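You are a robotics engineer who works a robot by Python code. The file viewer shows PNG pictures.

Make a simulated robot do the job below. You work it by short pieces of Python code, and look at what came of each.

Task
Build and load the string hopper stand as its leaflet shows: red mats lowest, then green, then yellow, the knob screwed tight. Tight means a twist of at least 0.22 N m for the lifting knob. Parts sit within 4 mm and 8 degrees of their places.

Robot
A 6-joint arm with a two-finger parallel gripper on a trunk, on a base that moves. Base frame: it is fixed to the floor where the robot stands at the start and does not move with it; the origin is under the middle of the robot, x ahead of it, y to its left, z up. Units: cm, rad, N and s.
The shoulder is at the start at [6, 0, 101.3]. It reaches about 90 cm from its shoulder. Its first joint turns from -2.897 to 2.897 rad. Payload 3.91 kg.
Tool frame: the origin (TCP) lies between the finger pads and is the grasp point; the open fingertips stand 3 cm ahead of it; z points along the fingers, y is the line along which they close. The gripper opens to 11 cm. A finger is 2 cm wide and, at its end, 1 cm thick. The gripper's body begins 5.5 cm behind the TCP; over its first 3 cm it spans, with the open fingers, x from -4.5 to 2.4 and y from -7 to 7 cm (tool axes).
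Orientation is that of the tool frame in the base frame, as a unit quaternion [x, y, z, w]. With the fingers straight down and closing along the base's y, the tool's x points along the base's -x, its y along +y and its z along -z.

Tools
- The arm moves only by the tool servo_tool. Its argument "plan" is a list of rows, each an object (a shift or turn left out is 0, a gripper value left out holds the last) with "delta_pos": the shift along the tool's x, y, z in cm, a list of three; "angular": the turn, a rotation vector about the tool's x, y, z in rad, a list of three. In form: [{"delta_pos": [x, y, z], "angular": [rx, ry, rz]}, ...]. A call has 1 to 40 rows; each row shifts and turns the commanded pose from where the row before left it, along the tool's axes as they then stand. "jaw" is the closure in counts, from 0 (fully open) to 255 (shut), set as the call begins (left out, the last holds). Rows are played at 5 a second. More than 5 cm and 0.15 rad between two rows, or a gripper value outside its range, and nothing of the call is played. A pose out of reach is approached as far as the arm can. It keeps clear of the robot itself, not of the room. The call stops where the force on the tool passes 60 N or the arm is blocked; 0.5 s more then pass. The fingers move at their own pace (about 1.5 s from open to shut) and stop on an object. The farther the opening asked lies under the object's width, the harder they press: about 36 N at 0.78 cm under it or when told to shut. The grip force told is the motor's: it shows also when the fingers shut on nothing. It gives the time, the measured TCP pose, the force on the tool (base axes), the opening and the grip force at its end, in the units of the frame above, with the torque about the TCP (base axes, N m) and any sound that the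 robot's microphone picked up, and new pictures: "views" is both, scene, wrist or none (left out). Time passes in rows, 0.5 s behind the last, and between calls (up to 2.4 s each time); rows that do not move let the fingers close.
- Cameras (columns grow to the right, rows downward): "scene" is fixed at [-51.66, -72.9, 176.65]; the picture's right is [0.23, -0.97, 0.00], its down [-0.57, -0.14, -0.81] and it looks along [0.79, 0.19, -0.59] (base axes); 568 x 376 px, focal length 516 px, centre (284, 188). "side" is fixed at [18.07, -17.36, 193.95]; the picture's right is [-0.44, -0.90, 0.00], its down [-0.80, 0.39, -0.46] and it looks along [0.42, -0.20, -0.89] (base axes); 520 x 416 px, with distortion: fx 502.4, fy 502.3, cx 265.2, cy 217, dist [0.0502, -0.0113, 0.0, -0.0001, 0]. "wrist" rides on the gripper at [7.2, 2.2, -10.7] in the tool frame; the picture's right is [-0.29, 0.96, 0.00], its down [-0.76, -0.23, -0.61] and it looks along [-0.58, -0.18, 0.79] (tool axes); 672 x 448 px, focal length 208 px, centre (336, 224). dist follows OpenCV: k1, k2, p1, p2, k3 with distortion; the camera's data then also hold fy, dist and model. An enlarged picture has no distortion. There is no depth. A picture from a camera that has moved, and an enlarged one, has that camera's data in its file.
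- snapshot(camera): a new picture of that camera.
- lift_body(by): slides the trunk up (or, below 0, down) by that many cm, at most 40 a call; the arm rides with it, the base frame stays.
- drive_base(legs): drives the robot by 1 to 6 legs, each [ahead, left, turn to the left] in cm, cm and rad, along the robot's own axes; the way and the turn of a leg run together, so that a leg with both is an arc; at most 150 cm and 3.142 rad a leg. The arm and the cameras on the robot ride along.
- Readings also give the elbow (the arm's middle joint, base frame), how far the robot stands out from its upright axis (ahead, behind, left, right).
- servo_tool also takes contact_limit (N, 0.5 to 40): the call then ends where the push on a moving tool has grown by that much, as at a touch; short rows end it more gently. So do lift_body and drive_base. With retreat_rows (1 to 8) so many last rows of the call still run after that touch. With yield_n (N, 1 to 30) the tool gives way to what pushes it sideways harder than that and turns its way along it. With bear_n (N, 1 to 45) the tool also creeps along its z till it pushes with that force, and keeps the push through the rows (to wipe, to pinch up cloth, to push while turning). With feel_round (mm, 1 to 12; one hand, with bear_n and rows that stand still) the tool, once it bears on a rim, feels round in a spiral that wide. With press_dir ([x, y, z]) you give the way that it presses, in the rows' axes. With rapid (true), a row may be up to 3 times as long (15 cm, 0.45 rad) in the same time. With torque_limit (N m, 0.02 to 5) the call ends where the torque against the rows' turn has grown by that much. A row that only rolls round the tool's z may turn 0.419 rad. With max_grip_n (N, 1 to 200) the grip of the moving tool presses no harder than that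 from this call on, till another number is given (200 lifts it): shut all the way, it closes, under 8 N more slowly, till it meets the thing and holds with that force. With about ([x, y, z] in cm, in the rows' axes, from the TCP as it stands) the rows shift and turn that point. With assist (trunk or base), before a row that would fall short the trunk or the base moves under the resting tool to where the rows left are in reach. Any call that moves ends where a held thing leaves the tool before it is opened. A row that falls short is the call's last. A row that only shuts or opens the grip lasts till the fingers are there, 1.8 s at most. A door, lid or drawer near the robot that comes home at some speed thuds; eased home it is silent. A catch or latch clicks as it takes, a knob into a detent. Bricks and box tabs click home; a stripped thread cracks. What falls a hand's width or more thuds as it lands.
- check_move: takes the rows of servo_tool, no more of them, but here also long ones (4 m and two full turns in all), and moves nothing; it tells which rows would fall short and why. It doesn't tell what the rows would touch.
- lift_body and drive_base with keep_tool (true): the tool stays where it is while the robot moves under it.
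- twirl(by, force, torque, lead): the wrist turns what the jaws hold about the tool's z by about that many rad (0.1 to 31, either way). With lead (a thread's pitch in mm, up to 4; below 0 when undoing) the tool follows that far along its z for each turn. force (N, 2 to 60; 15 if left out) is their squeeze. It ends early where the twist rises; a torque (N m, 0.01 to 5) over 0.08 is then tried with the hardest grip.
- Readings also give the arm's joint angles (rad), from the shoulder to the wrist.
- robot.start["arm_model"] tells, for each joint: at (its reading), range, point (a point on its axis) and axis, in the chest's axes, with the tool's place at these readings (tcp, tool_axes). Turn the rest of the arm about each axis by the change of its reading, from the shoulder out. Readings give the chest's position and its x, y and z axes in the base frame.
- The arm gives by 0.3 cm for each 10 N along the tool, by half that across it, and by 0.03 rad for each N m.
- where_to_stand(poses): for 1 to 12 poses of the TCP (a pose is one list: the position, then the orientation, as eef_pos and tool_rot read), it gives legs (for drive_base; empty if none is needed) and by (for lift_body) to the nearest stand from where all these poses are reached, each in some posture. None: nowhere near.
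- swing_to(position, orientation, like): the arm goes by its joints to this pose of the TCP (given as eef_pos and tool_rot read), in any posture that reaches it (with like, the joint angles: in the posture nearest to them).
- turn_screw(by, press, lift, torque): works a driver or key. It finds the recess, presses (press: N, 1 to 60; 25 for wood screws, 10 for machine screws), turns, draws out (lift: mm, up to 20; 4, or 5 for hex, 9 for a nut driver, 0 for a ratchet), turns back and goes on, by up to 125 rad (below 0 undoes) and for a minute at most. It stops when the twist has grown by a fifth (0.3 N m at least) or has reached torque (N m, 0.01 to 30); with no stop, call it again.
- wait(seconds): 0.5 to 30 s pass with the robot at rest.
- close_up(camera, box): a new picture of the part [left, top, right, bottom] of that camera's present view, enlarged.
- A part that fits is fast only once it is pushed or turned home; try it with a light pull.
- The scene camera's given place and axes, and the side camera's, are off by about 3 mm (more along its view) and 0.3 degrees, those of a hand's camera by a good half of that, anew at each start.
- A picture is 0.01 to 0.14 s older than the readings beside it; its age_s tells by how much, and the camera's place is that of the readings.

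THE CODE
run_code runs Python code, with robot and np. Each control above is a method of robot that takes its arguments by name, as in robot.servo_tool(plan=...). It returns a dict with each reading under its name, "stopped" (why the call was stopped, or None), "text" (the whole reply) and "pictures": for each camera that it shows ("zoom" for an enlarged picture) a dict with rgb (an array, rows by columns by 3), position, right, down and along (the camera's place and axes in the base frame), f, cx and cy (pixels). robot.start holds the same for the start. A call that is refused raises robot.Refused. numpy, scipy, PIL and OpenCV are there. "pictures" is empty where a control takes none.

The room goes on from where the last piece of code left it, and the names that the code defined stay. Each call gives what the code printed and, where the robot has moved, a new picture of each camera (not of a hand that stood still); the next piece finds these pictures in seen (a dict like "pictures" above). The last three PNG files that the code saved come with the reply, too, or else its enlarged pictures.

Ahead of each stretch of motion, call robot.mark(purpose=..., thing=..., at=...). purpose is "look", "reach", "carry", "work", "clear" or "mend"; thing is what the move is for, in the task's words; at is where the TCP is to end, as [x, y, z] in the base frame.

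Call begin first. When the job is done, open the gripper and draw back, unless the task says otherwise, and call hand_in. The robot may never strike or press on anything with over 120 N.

Request:
begin()

```text
The code runs in /workdir/runs/start0.
t: 0.0
eef_pos: [8.9, -40.65, 105.97]
tool_rot: [-0.001, 1.0, -0.001, 0.0]
wrist_force: [-0.6, 0.4, 0.2]
ft_torque: [0.0, -0.01, 0.0]
grip_width: 11.01
gripper_force: 0.1
joint angles: [1.499, 0.318, 0.0, 1.473, 0.0, 1.349, -1.499]
elbow: [6.35, -8.68, 136.92]
trunk travel left (down, up): [-45.3, 13.7]
robot x, y, heading: [-0.13, -0.19, 0.004]
stands out: [29.6, 29.6, 29.6, 47.6]
chest position: [-0.04, -0.01, 101.23]
chest axes: [[1.0, 0.0, 0.0002], [0.0, 1.0, 0.0004], [-0.0002, -0.0004, 1.0]]
at 0 s; pictures: scene, wrist, side
```

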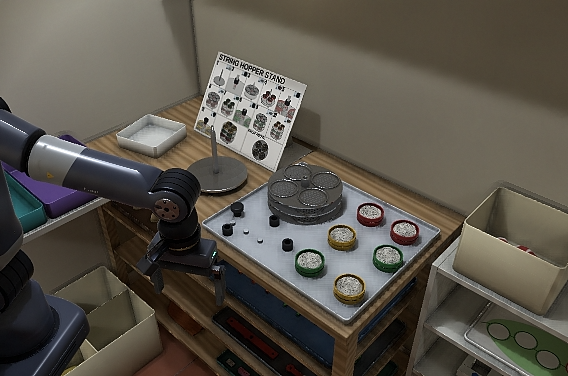

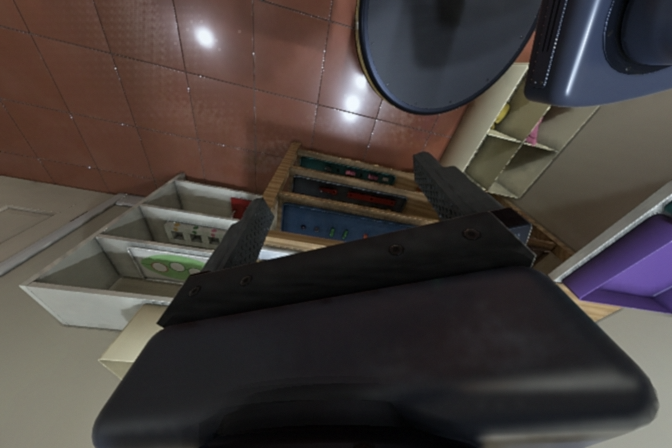

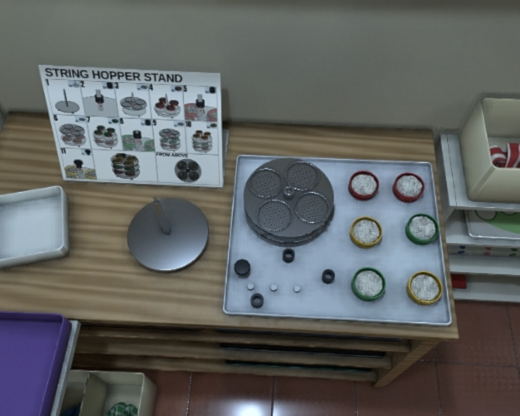

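```python
from PIL import Image
import cv2, json
print(robot.start.keys())
print(robot.start['arm_model'])
def save(p,name,scale=1):
    im=Image.fromarray(np.asarray(p['rgb']).astype(np.uint8))
    if scale!=1: im=im.resize((int(im.width*scale),int(im.height*scale)),Image.LANCZOS)
    im.save(name)
r=robot.close_up(camera='side',box=[30,55,235,195]); print(r['text']); z1=r['pictures']['zoom']; save(z1,'a.png')
print({k:(v if k!='rgb' else v.shape) for k,v in z1.items()})
r=robot.close_up(camera='scene',box=[185,45,315,175]); z2=r['pictures']['zoom']; save(z2,'b.png')
r=robot.close_up(camera='side',box=[215,145,455,330]); z3=r['pictures']['zoom']; save(z3,'c.png')
```

```text
dict_keys(['stopped', 'text', 't', 'eef_pos', 'tool_rot', 'wrist_force', 'ft_torque', 'grip_width', 'gripper_force', 'joint angles', 'elbow', 'trunk travel left (down, up)', 'robot x, y, heading', 'stands out', 'chest position', 'chest axes', 'pictures', 'arm_model'])
{'at': [1.49906, 0.31782, 0.0, 1.47393, 0.0, 1.34984, -1.49906], 'range': [[-2.86234, 2.86234], [-1.46608, 2.05949], [0.0, 0.0], [0.03491, 2.6529], [-2.86234, 2.86234], [-2.00713, 2.00713], [-3.00197, 3.00197]], 'point': [[6.02, 0.03, -16.55], [6.02, 0.04, 0.01], [6.27, -3.36, 10.39], [6.64, -8.45, 35.53], [7.34, -18.26, 30.25], [8.94, -40.5, 25.25], [8.94, -40.5, 18.25]], 'axis': [[-0.0002, -0.0004, -1.0], [0.9974, 0.0716, -0.0003], [0.0, 0.0, 0.0], [0.9974, 0.0716, -0.0003], [0.0698, -0.9733, -0.2188], [0.9974, 0.0716, -0.0003], [-0.0003, -0.0004, -1.0]], 'slides': [False, False, False, False, False, False, False], 'tcp': [8.93, -40.51, 4.75], 'tool_axes': [[-1.0, 0.0, 0.0003], [0.0, 1.0, -0.0004], [-0.0003, -0.0004, -1.0]]}
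2.57 times; it has an f, cx and cy of its own
{'position': array([ 18.07, -17.36, 193.95]), 'right': array([-0.4407, -0.8977,  0.    ]), 'down': array([-0.795 ,  0.3903, -0.4644]), 'along': array([ 0.4168, -0.2046, -0.8856]), 'f': 1288.7, 'cx': 597.0, 'cy': 443.3, 'age_s': 0.099, 'rgb': (417, 520, 3)}
at 0 s; pictures: a.png, b.png, c.png
```

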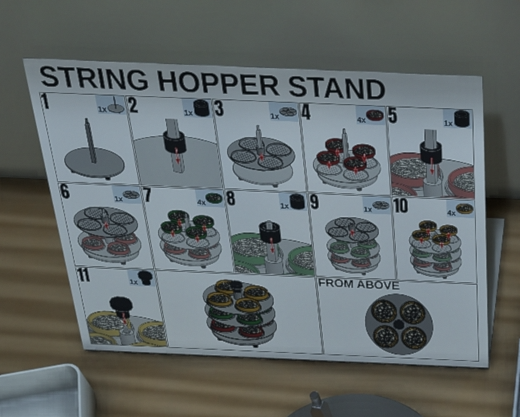

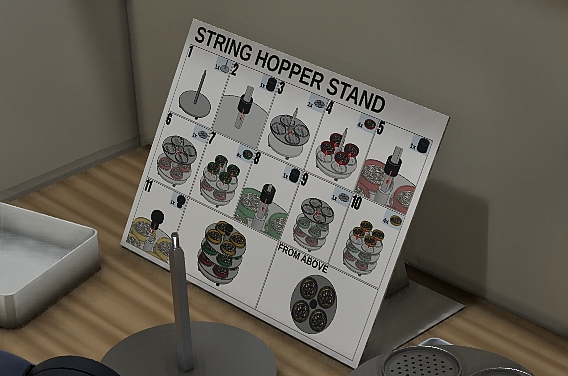

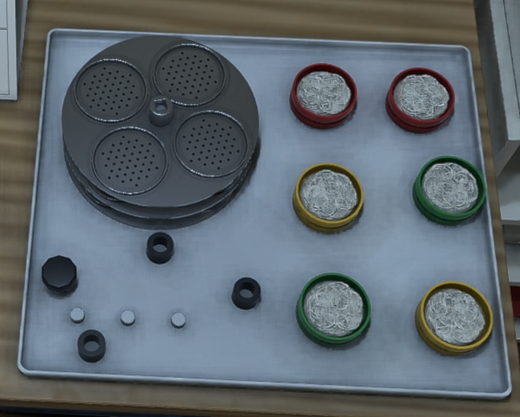

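```python
def zoom(cam,box,name=None,scale=1):
    r=robot.close_up(camera=cam,box=box); p=r['pictures']['zoom']
    if name: save(p,name,scale)
    return p
zoom('side',[42,85,122,145],'a.png',2)
zoom('side',[105,85,185,145],'b.png',2)
zoom('side',[145,85,225,145],'c.png',2)
```

```text
at 0 s; pictures: a.png, b.png, c.png
```

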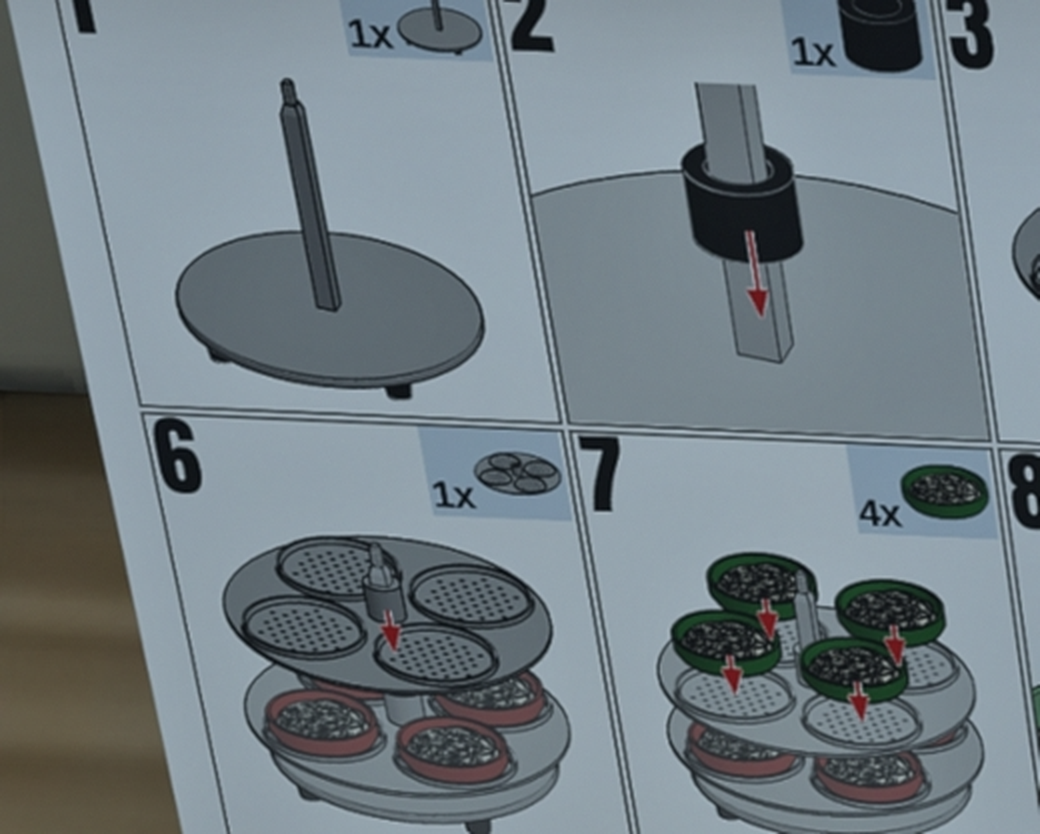

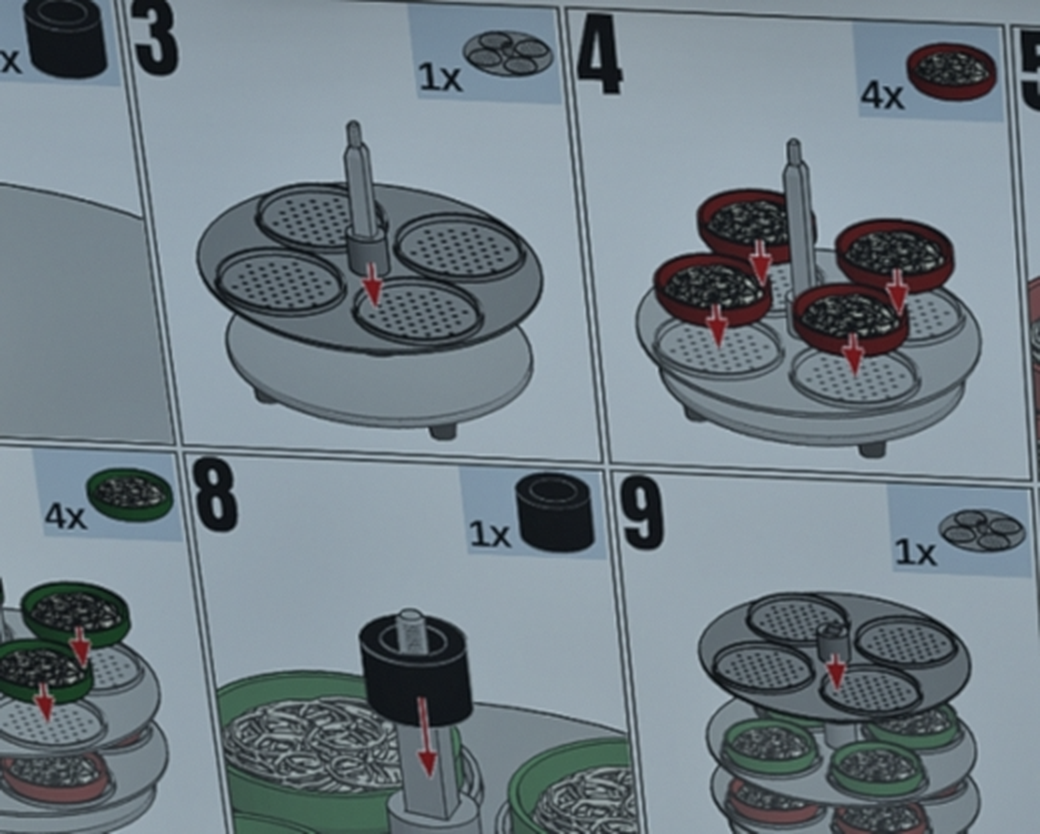

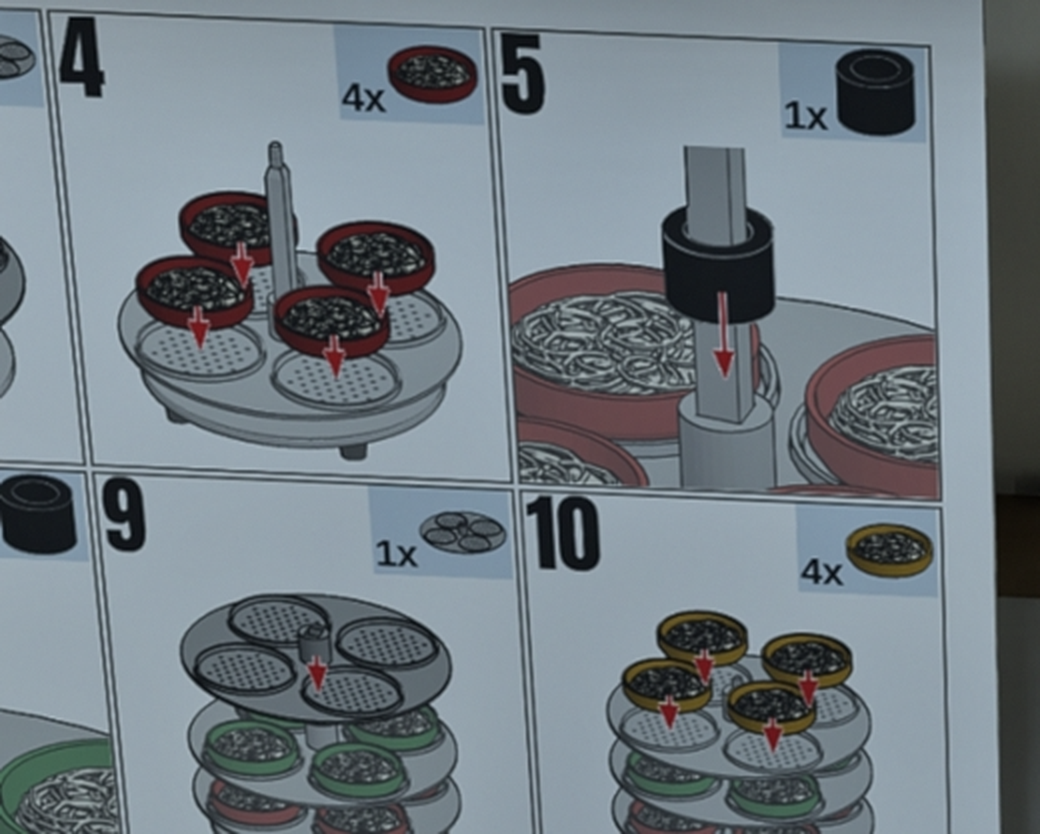

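```python
zoom('side',[50,125,130,189],'a.png',2)
zoom('side',[100,125,180,189],'b.png',2)
zoom('side',[145,125,225,189],'c.png',2)
```

```text
at 0 s; pictures: a.png, b.png, c.png
```

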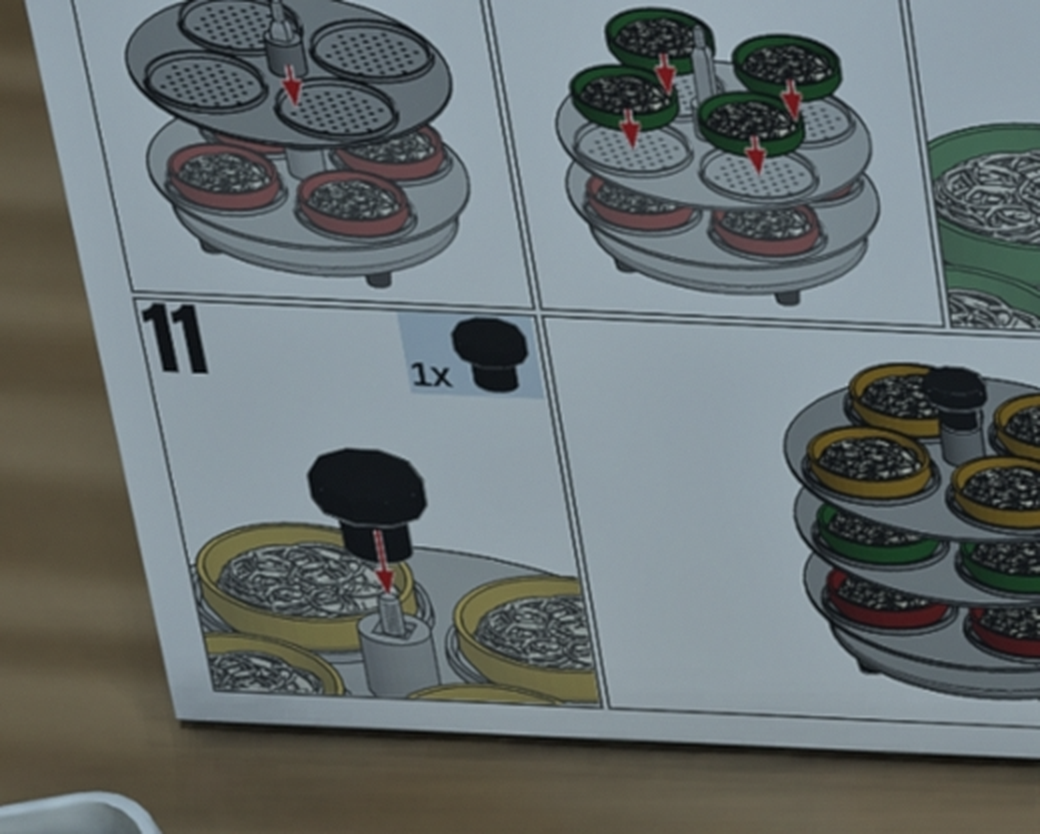

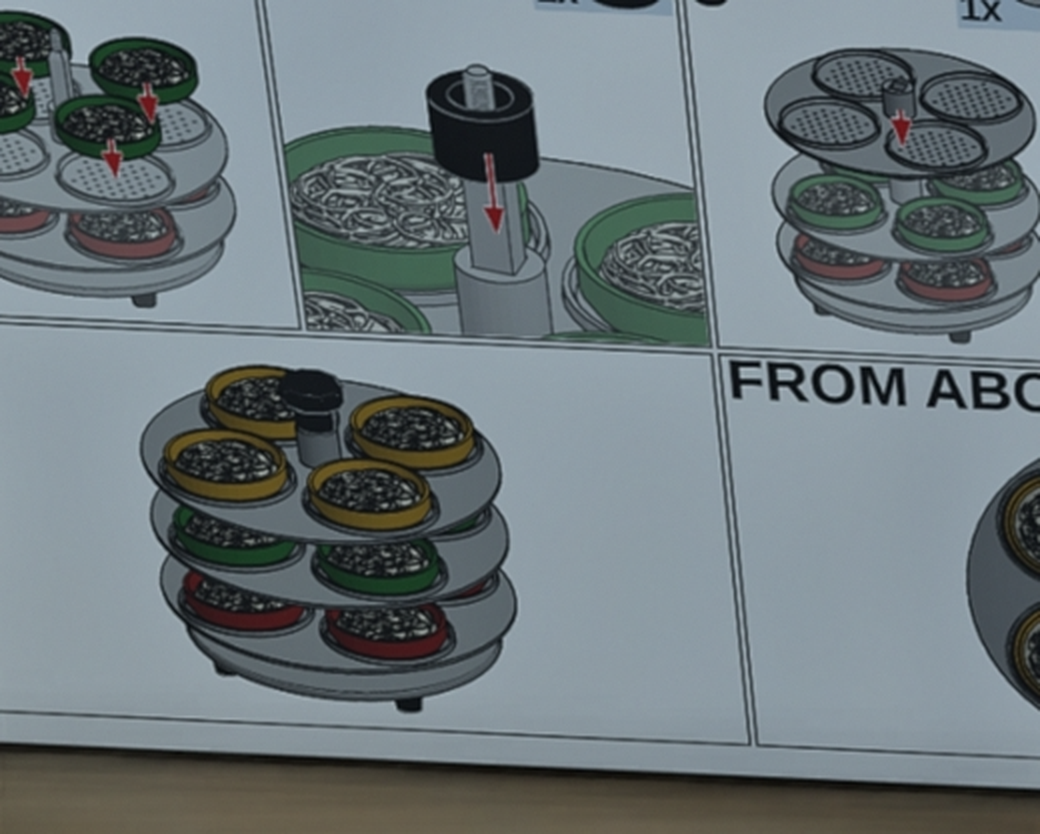

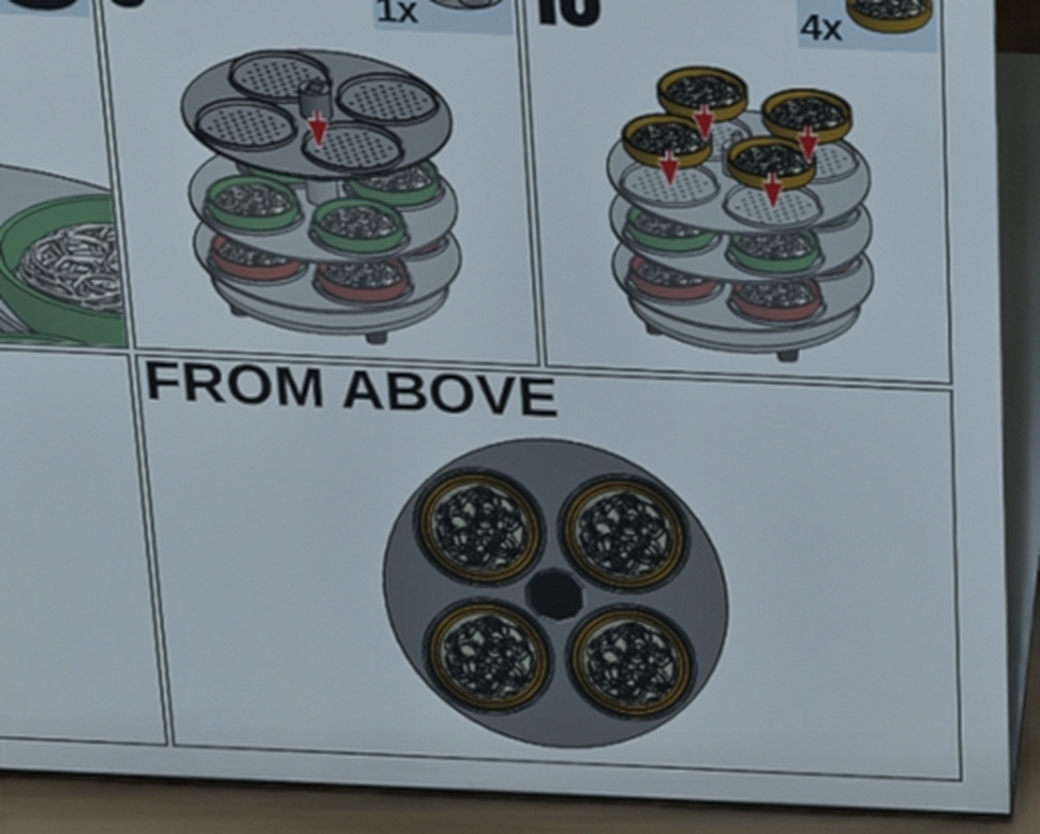

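```python
zoom('side',[235,150,345,250],'a.png',2)
zoom('side',[225,240,345,320],'b.png',2)
zoom('side',[115,185,225,275],'c.png',2)
```

```text
at 0 s; pictures: a.png, b.png, c.png
```

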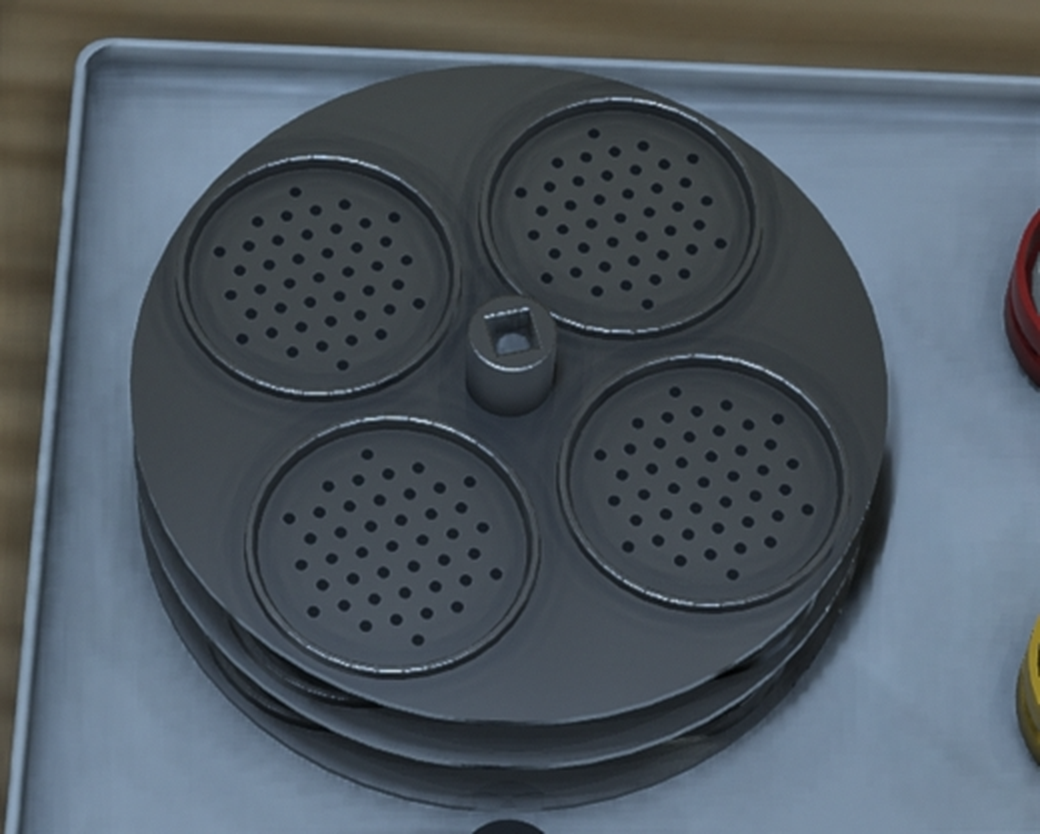

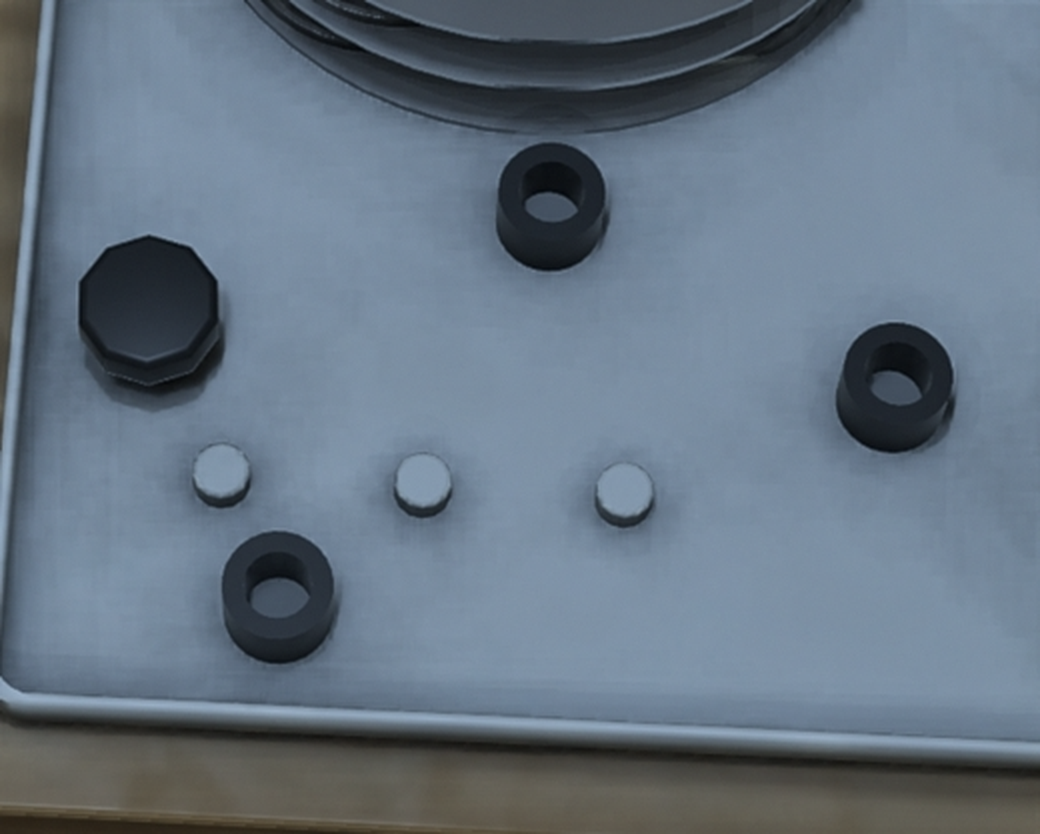

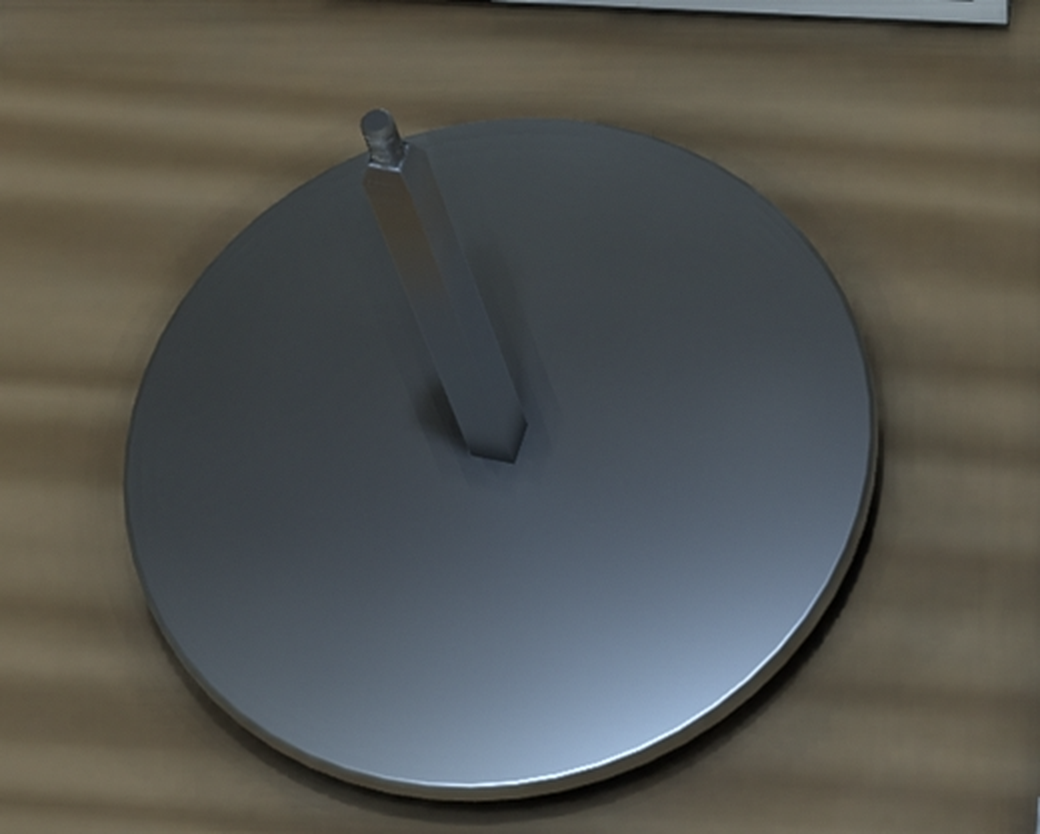

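```python
zoom('scene',[255,155,355,230],'a.png',2)
zoom('scene',[210,195,305,260],'b.png',2)
zoom('scene',[285,195,430,310],'c.png',2)
```

```text
at 0 s; pictures: a.png, b.png, c.png
```

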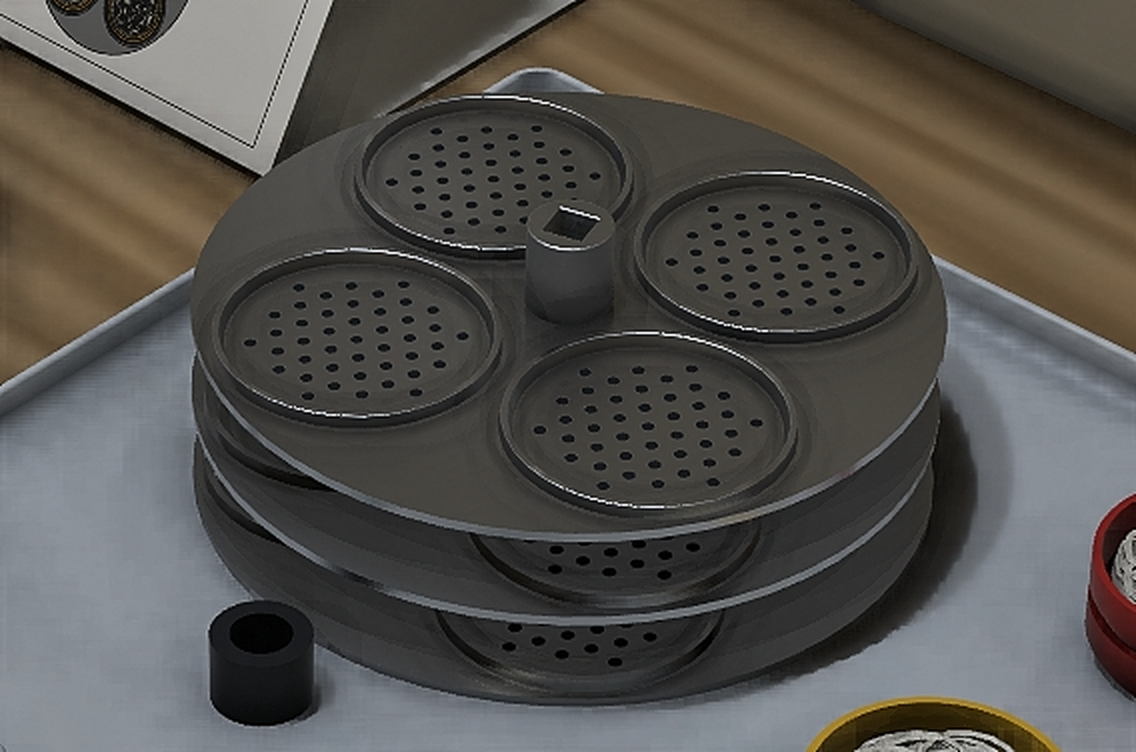

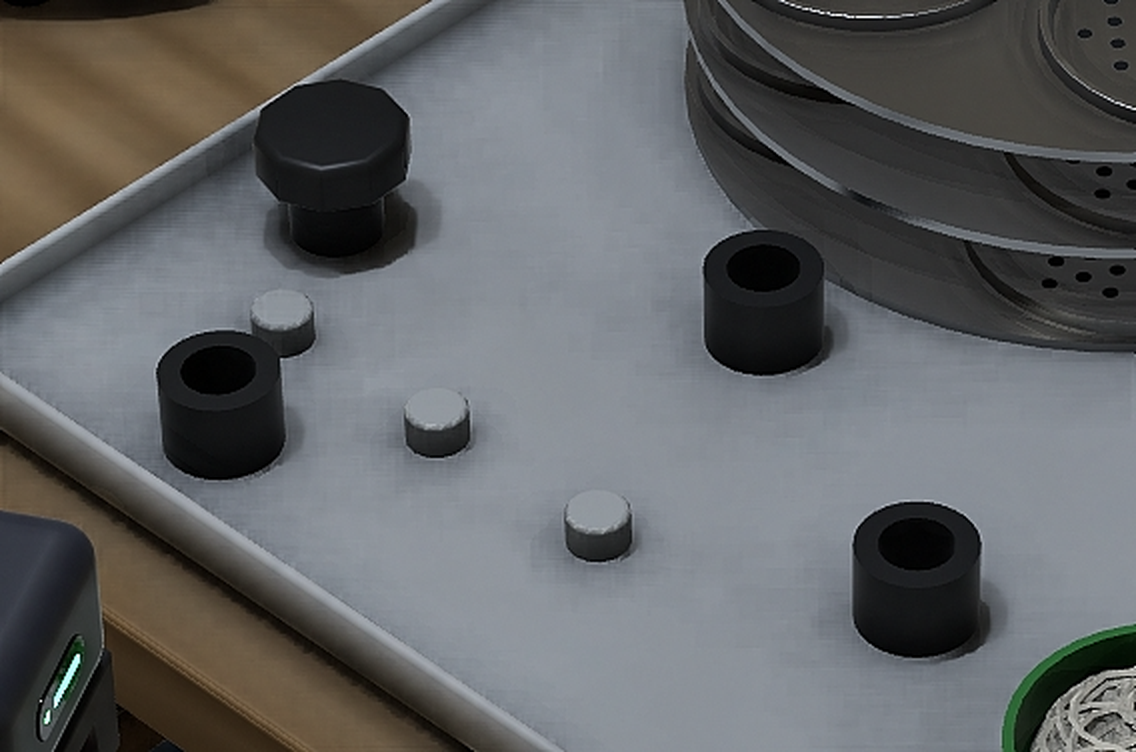

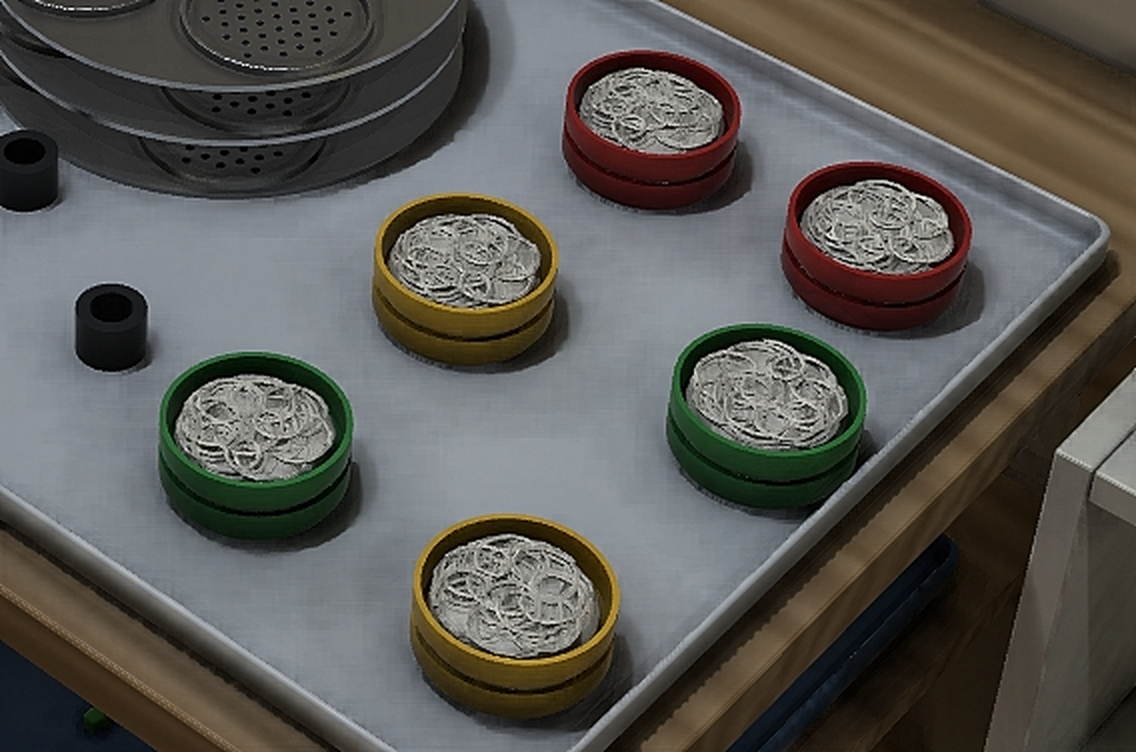

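```python
from scipy.spatial.transform import Rotation as Rot
from scipy.optimize import least_squares
np.set_printoptions(precision=3,suppress=True,linewidth=150)
def ray(p,u,v,s=1):
    u=(u+0.5)/s-0.5; v=(v+0.5)/s-0.5
    d=np.array(p['along'])+np.array(p['right'])*(u-p['cx'])/p['f']+np.array(p['down'])*(v-p['cy'])/p['f']
    return np.array(p['position'],float),d/np.linalg.norm(d)
def proj(p,X,s=1):
    X=np.asarray(X,float)-np.array(p['position'])
    z=X@np.array(p['along'])
    u=p['cx']+p['f']*(X@np.array(p['right']))/z; v=p['cy']+p['f']*(X@np.array(p['down']))/z
    return np.stack([(u+.5)*s-.5,(v+.5)*s-.5],-1)
def tri(*rays):
    A=np.zeros((3,3));b=np.zeros(3)
    for o,d in rays:
        M=np.eye(3)-np.outer(d,d);A+=M;b+=M@o
    X=np.linalg.solve(A,b)
    return X,[round(float(np.linalg.norm(np.cross(X-o,d))),2) for o,d in rays]
def onz(r,z):
    o,d=r; return o+d*(z-o[2])/d[2]
S_tr=zoom('side',[235,150,345,250]); S_sm=zoom('side',[225,240,345,320]); S_ba=zoom('side',[115,185,225,275]);S_all=zoom('side',[215,145,455,330])
C_tr=zoom('scene',[255,155,355,230]); C_sm=zoom('scene',[210,195,305,260]); C_ma=zoom('scene',[285,195,430,310]); C_lf=zoom('scene',[185,45,315,175])
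print({k:v for k,v in C_tr.items() if k!='rgb'})
print({k:v for k,v in S_tr.items() if k!='rgb'})
print('hub top',tri(ray(S_tr,511,333,2),ray(C_tr,571,224,2)))
print('slv A',tri(ray(S_sm,552,191,2),ray(C_sm,764,267,2)))
print('slv B',tri(ray(S_sm,897,372,2),ray(C_sm,917,543,2)))
print('slv C',tri(ray(S_sm,278,584,2),ray(C_sm,219,369,2)))
print('knob',tri(ray(S_sm,149,299,2),ray(C_sm,333,123,2)))
for a,b in [((221,471),(282,309)),((423,480),(437,409)),((625,490),(598,511))]: print('peg',tri(ray(S_sm,*a,2),ray(C_sm,*b,2)))
print('rod tip',tri(ray(S_ba,376,121,2),ray(C_lf,175,235)))
for n,a,b in [('r1',(324,92),(653,105)),('r2',(421,96),(878,220)),('y1',(329,193),(466,253)),('g1',(450,186),(767,387)),('g2',(334,306),(257,417)),('y2',(455,316),(516,591))]:
    print(n,tri(ray(S_all,*a),ray(C_ma,*b,2)))
for a,b in [((319,277),(492,175)),((620,218),(775,256)),((703,482),(648,422)),((392,546),(357,337))]: print('well',tri(ray(S_tr,*a,2),ray(C_tr,*b,2)))
C_ba=zoom('scene',[175,118,265,205],'a.png',2)
C_rod=zoom('scene',[195,120,235,180],'b.png',2)
S_rod=zoom('side',[143,190,183,245],'c.png',2)
```

```text
{'position': array([-51.66, -72.9 , 176.65]), 'right': array([ 0.233, -0.973,  0.   ]), 'down': array([-0.572, -0.137, -0.809]), 'along': array([ 0.787,  0.188, -0.588]), 'f': 2589.5, 'cx': 178.7, 'cy': 165.4, 'age_s': 0.08}
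{'position': array([ 18.07, -17.36, 193.95]), 'right': array([-0.441, -0.898,  0.   ]), 'down': array([-0.795,  0.39 , -0.464]), 'along': array([ 0.417, -0.205, -0.886]), 'f': 2099.1, 'cx': 156.6, 'cy': 279.5, 'age_s': 0.099}
hub top (array([ 71.273, -49.855,  89.759]), [0.07, 0.07])
slv A (array([ 58.852, -43.637,  83.038]), [0.0, 0.0])
slv B (array([ 50.021, -49.594,  82.909]), [0.02, 0.02])
slv C (array([ 51.941, -31.875,  83.151]), [0.05, 0.05])
knob (array([ 60.361, -32.101,  84.308]), [0.01, 0.01])
peg (array([ 55.909, -32.067,  81.843]), [0.02, 0.02])
peg (array([ 53.293, -36.871,  81.742]), [0.03, 0.03])
peg (array([ 50.642, -41.66 ,  81.722]), [0.02, 0.02])
rod tip (array([ 77.019, -19.77 ,  99.858]), [0.03, 0.03])
r1 (array([ 67.503, -69.907,  83.687]), [0.12, 0.12])
r2 (array([ 62.052, -79.945,  83.555]), [0.12, 0.12])
y1 (array([ 55.816, -63.383,  83.712]), [0.03, 0.03])
g1 (array([ 50.62 , -76.172,  83.616]), [0.08, 0.08])
g2 (array([ 44.081, -56.805,  83.789]), [0.03, 0.03])
y2 (array([ 37.547, -67.912,  83.436]), [0.06, 0.06])
well (array([ 76.72 , -46.353,  87.35 ]), [0.05, 0.05])
well (array([ 74.722, -55.452,  87.159]), [0.08, 0.08])
well (array([ 65.654, -53.327,  87.211]), [0.06, 0.06])
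well (array([ 67.724, -44.266,  87.241]), [0.04, 0.04])
at 0 s; pictures: a.png, b.png, c.png
```

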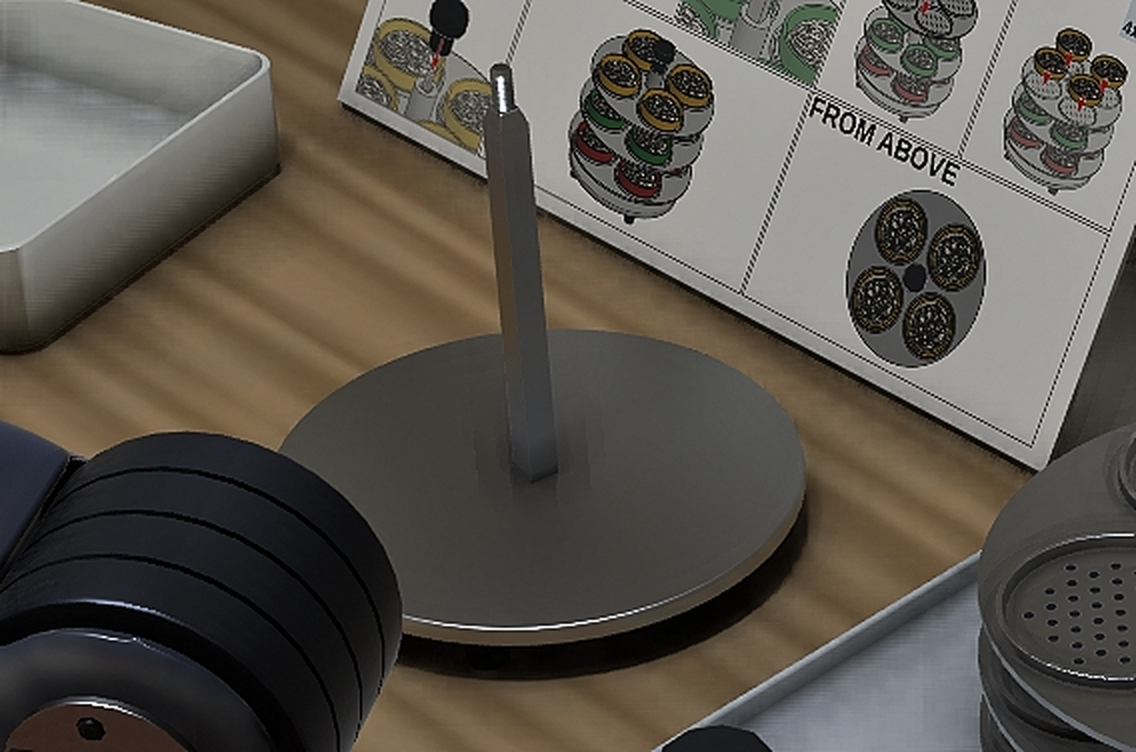

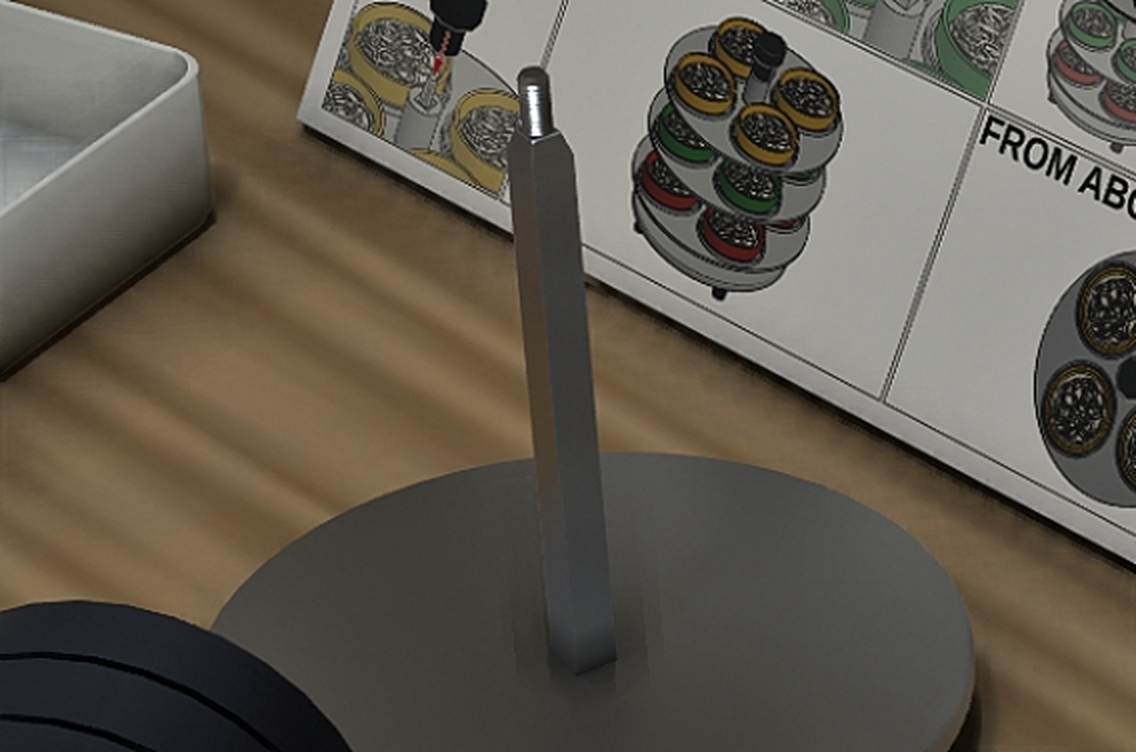

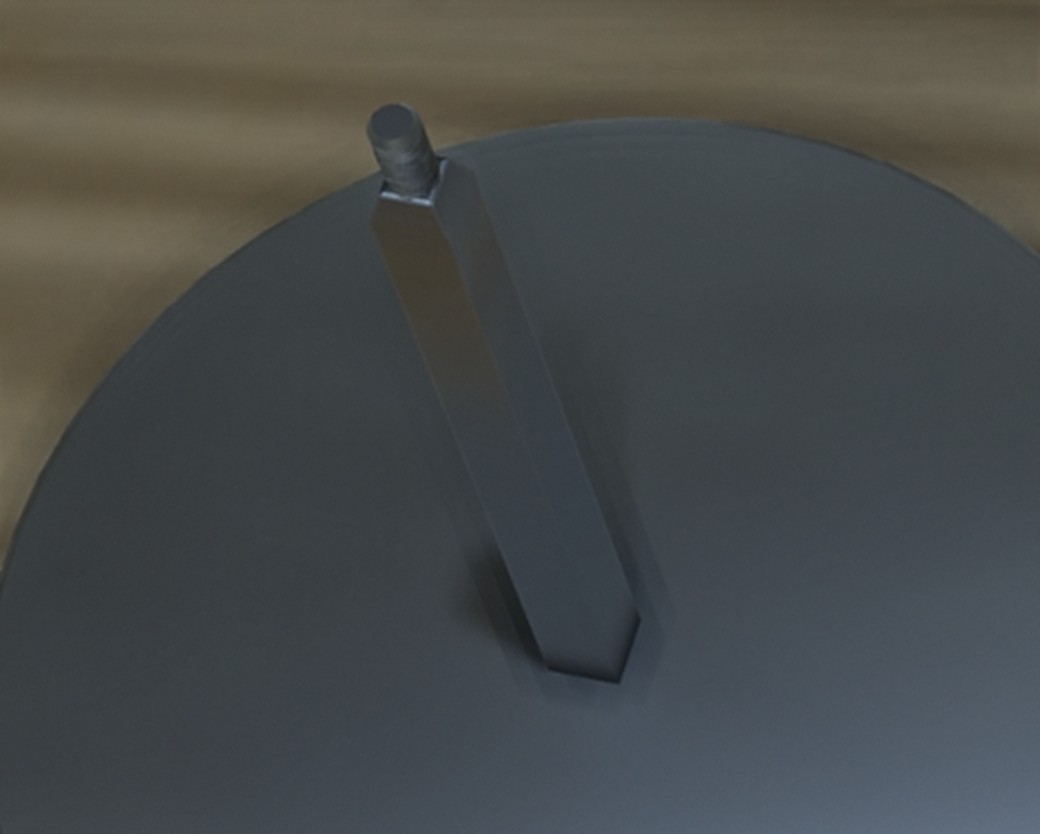

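```python
P=[tri(ray(S_rod,*a,2),ray(C_rod,*b,2)) for a,b in [((549,669),(549,652)),((619,682),(577,675)),((640,618),(616,659))]]
print(P)
zb=np.mean([p[0][2] for p in P]);print(zb)
Q=[onz(ray(S_rod,*a,2),zb) for a in [(549,669),(619,682),(640,618)]]
for a,b in [(0,1),(1,2)]:
    d=Q[b]-Q[a];print(np.linalg.norm(d),np.degrees(np.arctan2(d[1],d[0])))
print('centre',(Q[0]+Q[2])/2)
print('tip',tri(ray(S_rod,394,122,2),ray(C_rod,533,75,2)))
print('shoulder corner',tri(ray(S_rod,432,204,2),ray(C_rod,532,141,2)))
print('taper corner',tri(ray(S_rod,371,222,2),ray(C_rod,509,148,2)))
# hub hole
H=[tri(ray(S_tr,*a,2),ray(C_tr,*b,2)) for a,b in [((484,316),(561,206)),((529,308),(601,215)),((538,349),(581,241)),((492,358),(541,232))]]
print(H)
Q=[onz(ray(S_tr,*a,2),89.76) for a in [(484,316),(529,308),(538,349),(492,358)]]
for a in range(4):
    d=Q[(a+1)%4]-Q[a];print(np.linalg.norm(d),np.degrees(np.arctan2(d[1],d[0])))
def dia(p,a,b,z,s=2): return np.linalg.norm(onz(ray(p,*a,s),z)-onz(ray(p,*b,s),z))
print('hub d',dia(S_tr,(468,333),(556,333),89.76))
print('tray d',dia(S_tr,(131,385),(888,395),87.2))
print('well out/in',dia(S_tr,(247,542),(540,542),87.5),dia(S_tr,(256,542),(530,542),87.5))
print('slv out/in',dia(S_sm,(498,192),(606,192),83),dia(S_sm,(521,192),(583,192),83))
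print('knob',dia(S_sm,(79,305),(219,305),84.3))
print('base',dia(S_ba,(125,470),(874,430),zb))
print('mat',dia(C_ma,(412,591),(621,591),83.5))
print('stud',dia(S_rod,(368,130),(423,130),99.5))
```

```text
[(array([ 76.72 , -18.881,  83.212]), [0.03, 0.03]), (array([ 76.104, -19.827,  83.049]), [0.01, 0.01]), (array([ 77.036, -20.549,  83.04 ]), [0.01, 0.01])]
83.10034296240401
1.1727642787165136 -127.57656945483642
1.1725646004041979 -37.88800437810693
centre [ 76.906 -19.732  83.1  ]
tip (array([ 76.888, -19.791, 100.041]), [0.02, 0.02])
shoulder corner (array([ 76.307, -19.846,  98.549]), [0.02, 0.02])
taper corner (array([ 76.805, -18.993,  97.947]), [0.05, 0.05])
[(array([ 72.101, -49.397,  89.782]), [0.06, 0.06]), (array([ 71.71 , -50.661,  89.915]), [0.07, 0.07]), (array([ 70.455, -50.312,  89.774]), [0.08, 0.08]), (array([ 70.853, -49.035,  89.616]), [0.09, 0.09])]
1.3346029950878888 -104.4954203911996
1.3940550960416627 163.1932347060392
1.3632958924635914 76.56572425872344
1.420694324357437 -17.912574722172977
hub d 2.5379896220400657
tray d 22.20146300776363
well out/in 8.407767105310638 7.8625535387546615
slv out/in 2.9883355086938193 1.7155259401760872
knob 3.778925565530256
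base 19.699047339956145
mat 7.787452369558991
stud 0.7844059075316551
at 0 s; pictures: none, as the robot has not moved
```

```python
G=zoom('scene',[110,160,260,320],'a.png',2)
zoom('scene',[0,130,300,376],'b.png',2)
zoom('side',[0,216,260,416],'c.png',2)
def Rq(q): return Rot.from_quat(q).as_matrix()
R0=Rq(robot.start['tool_rot']);p0=np.array(robot.start['eef_pos'])
from PIL import ImageDraw
def overlay(p,polys,name,s=2,cols=None):
    im=Image.fromarray(np.asarray(p['rgb']).astype(np.uint8)); im=im.resize((int(im.width*s),int(im.height*s)),Image.LANCZOS); d=ImageDraw.Draw(im)
    for i,X in enumerate(polys):
        uv=proj(p,np.atleast_2d(X),s); c=(cols[i] if cols else ['red','lime','cyan','yellow','magenta'][i%5])
        if len(uv)==1: d.ellipse([uv[0,0]-2,uv[0,1]-2,uv[0,0]+2,uv[0,1]+2],outline=c)
        else: d.line([tuple(x) for x in uv],fill=c,width=1)
    im.save(name)
def rect(x0,x1,y0,y1,z): return np.array([[x0,y0,z],[x1,y0,z],[x1,y1,z],[x0,y1,z],[x0,y0,z]],float)
T=lambda X: p0+np.asarray(X)@R0.T
overlay(G,[T(rect(-4.5,2.4,-7,7,-5.5)),T(rect(-4.5,2.4,-7,7,-8.5)),T(rect(-1,1,5.5,6.5,3)),T(rect(-1,1,-5.5,-6.5,3)),T([[7.2,2.2,-10.7]]),T([[0,0,3],[0,0,-20.5]])],'a.png')
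```

```text
at 0 s; pictures: b.png, c.png, a.png
```

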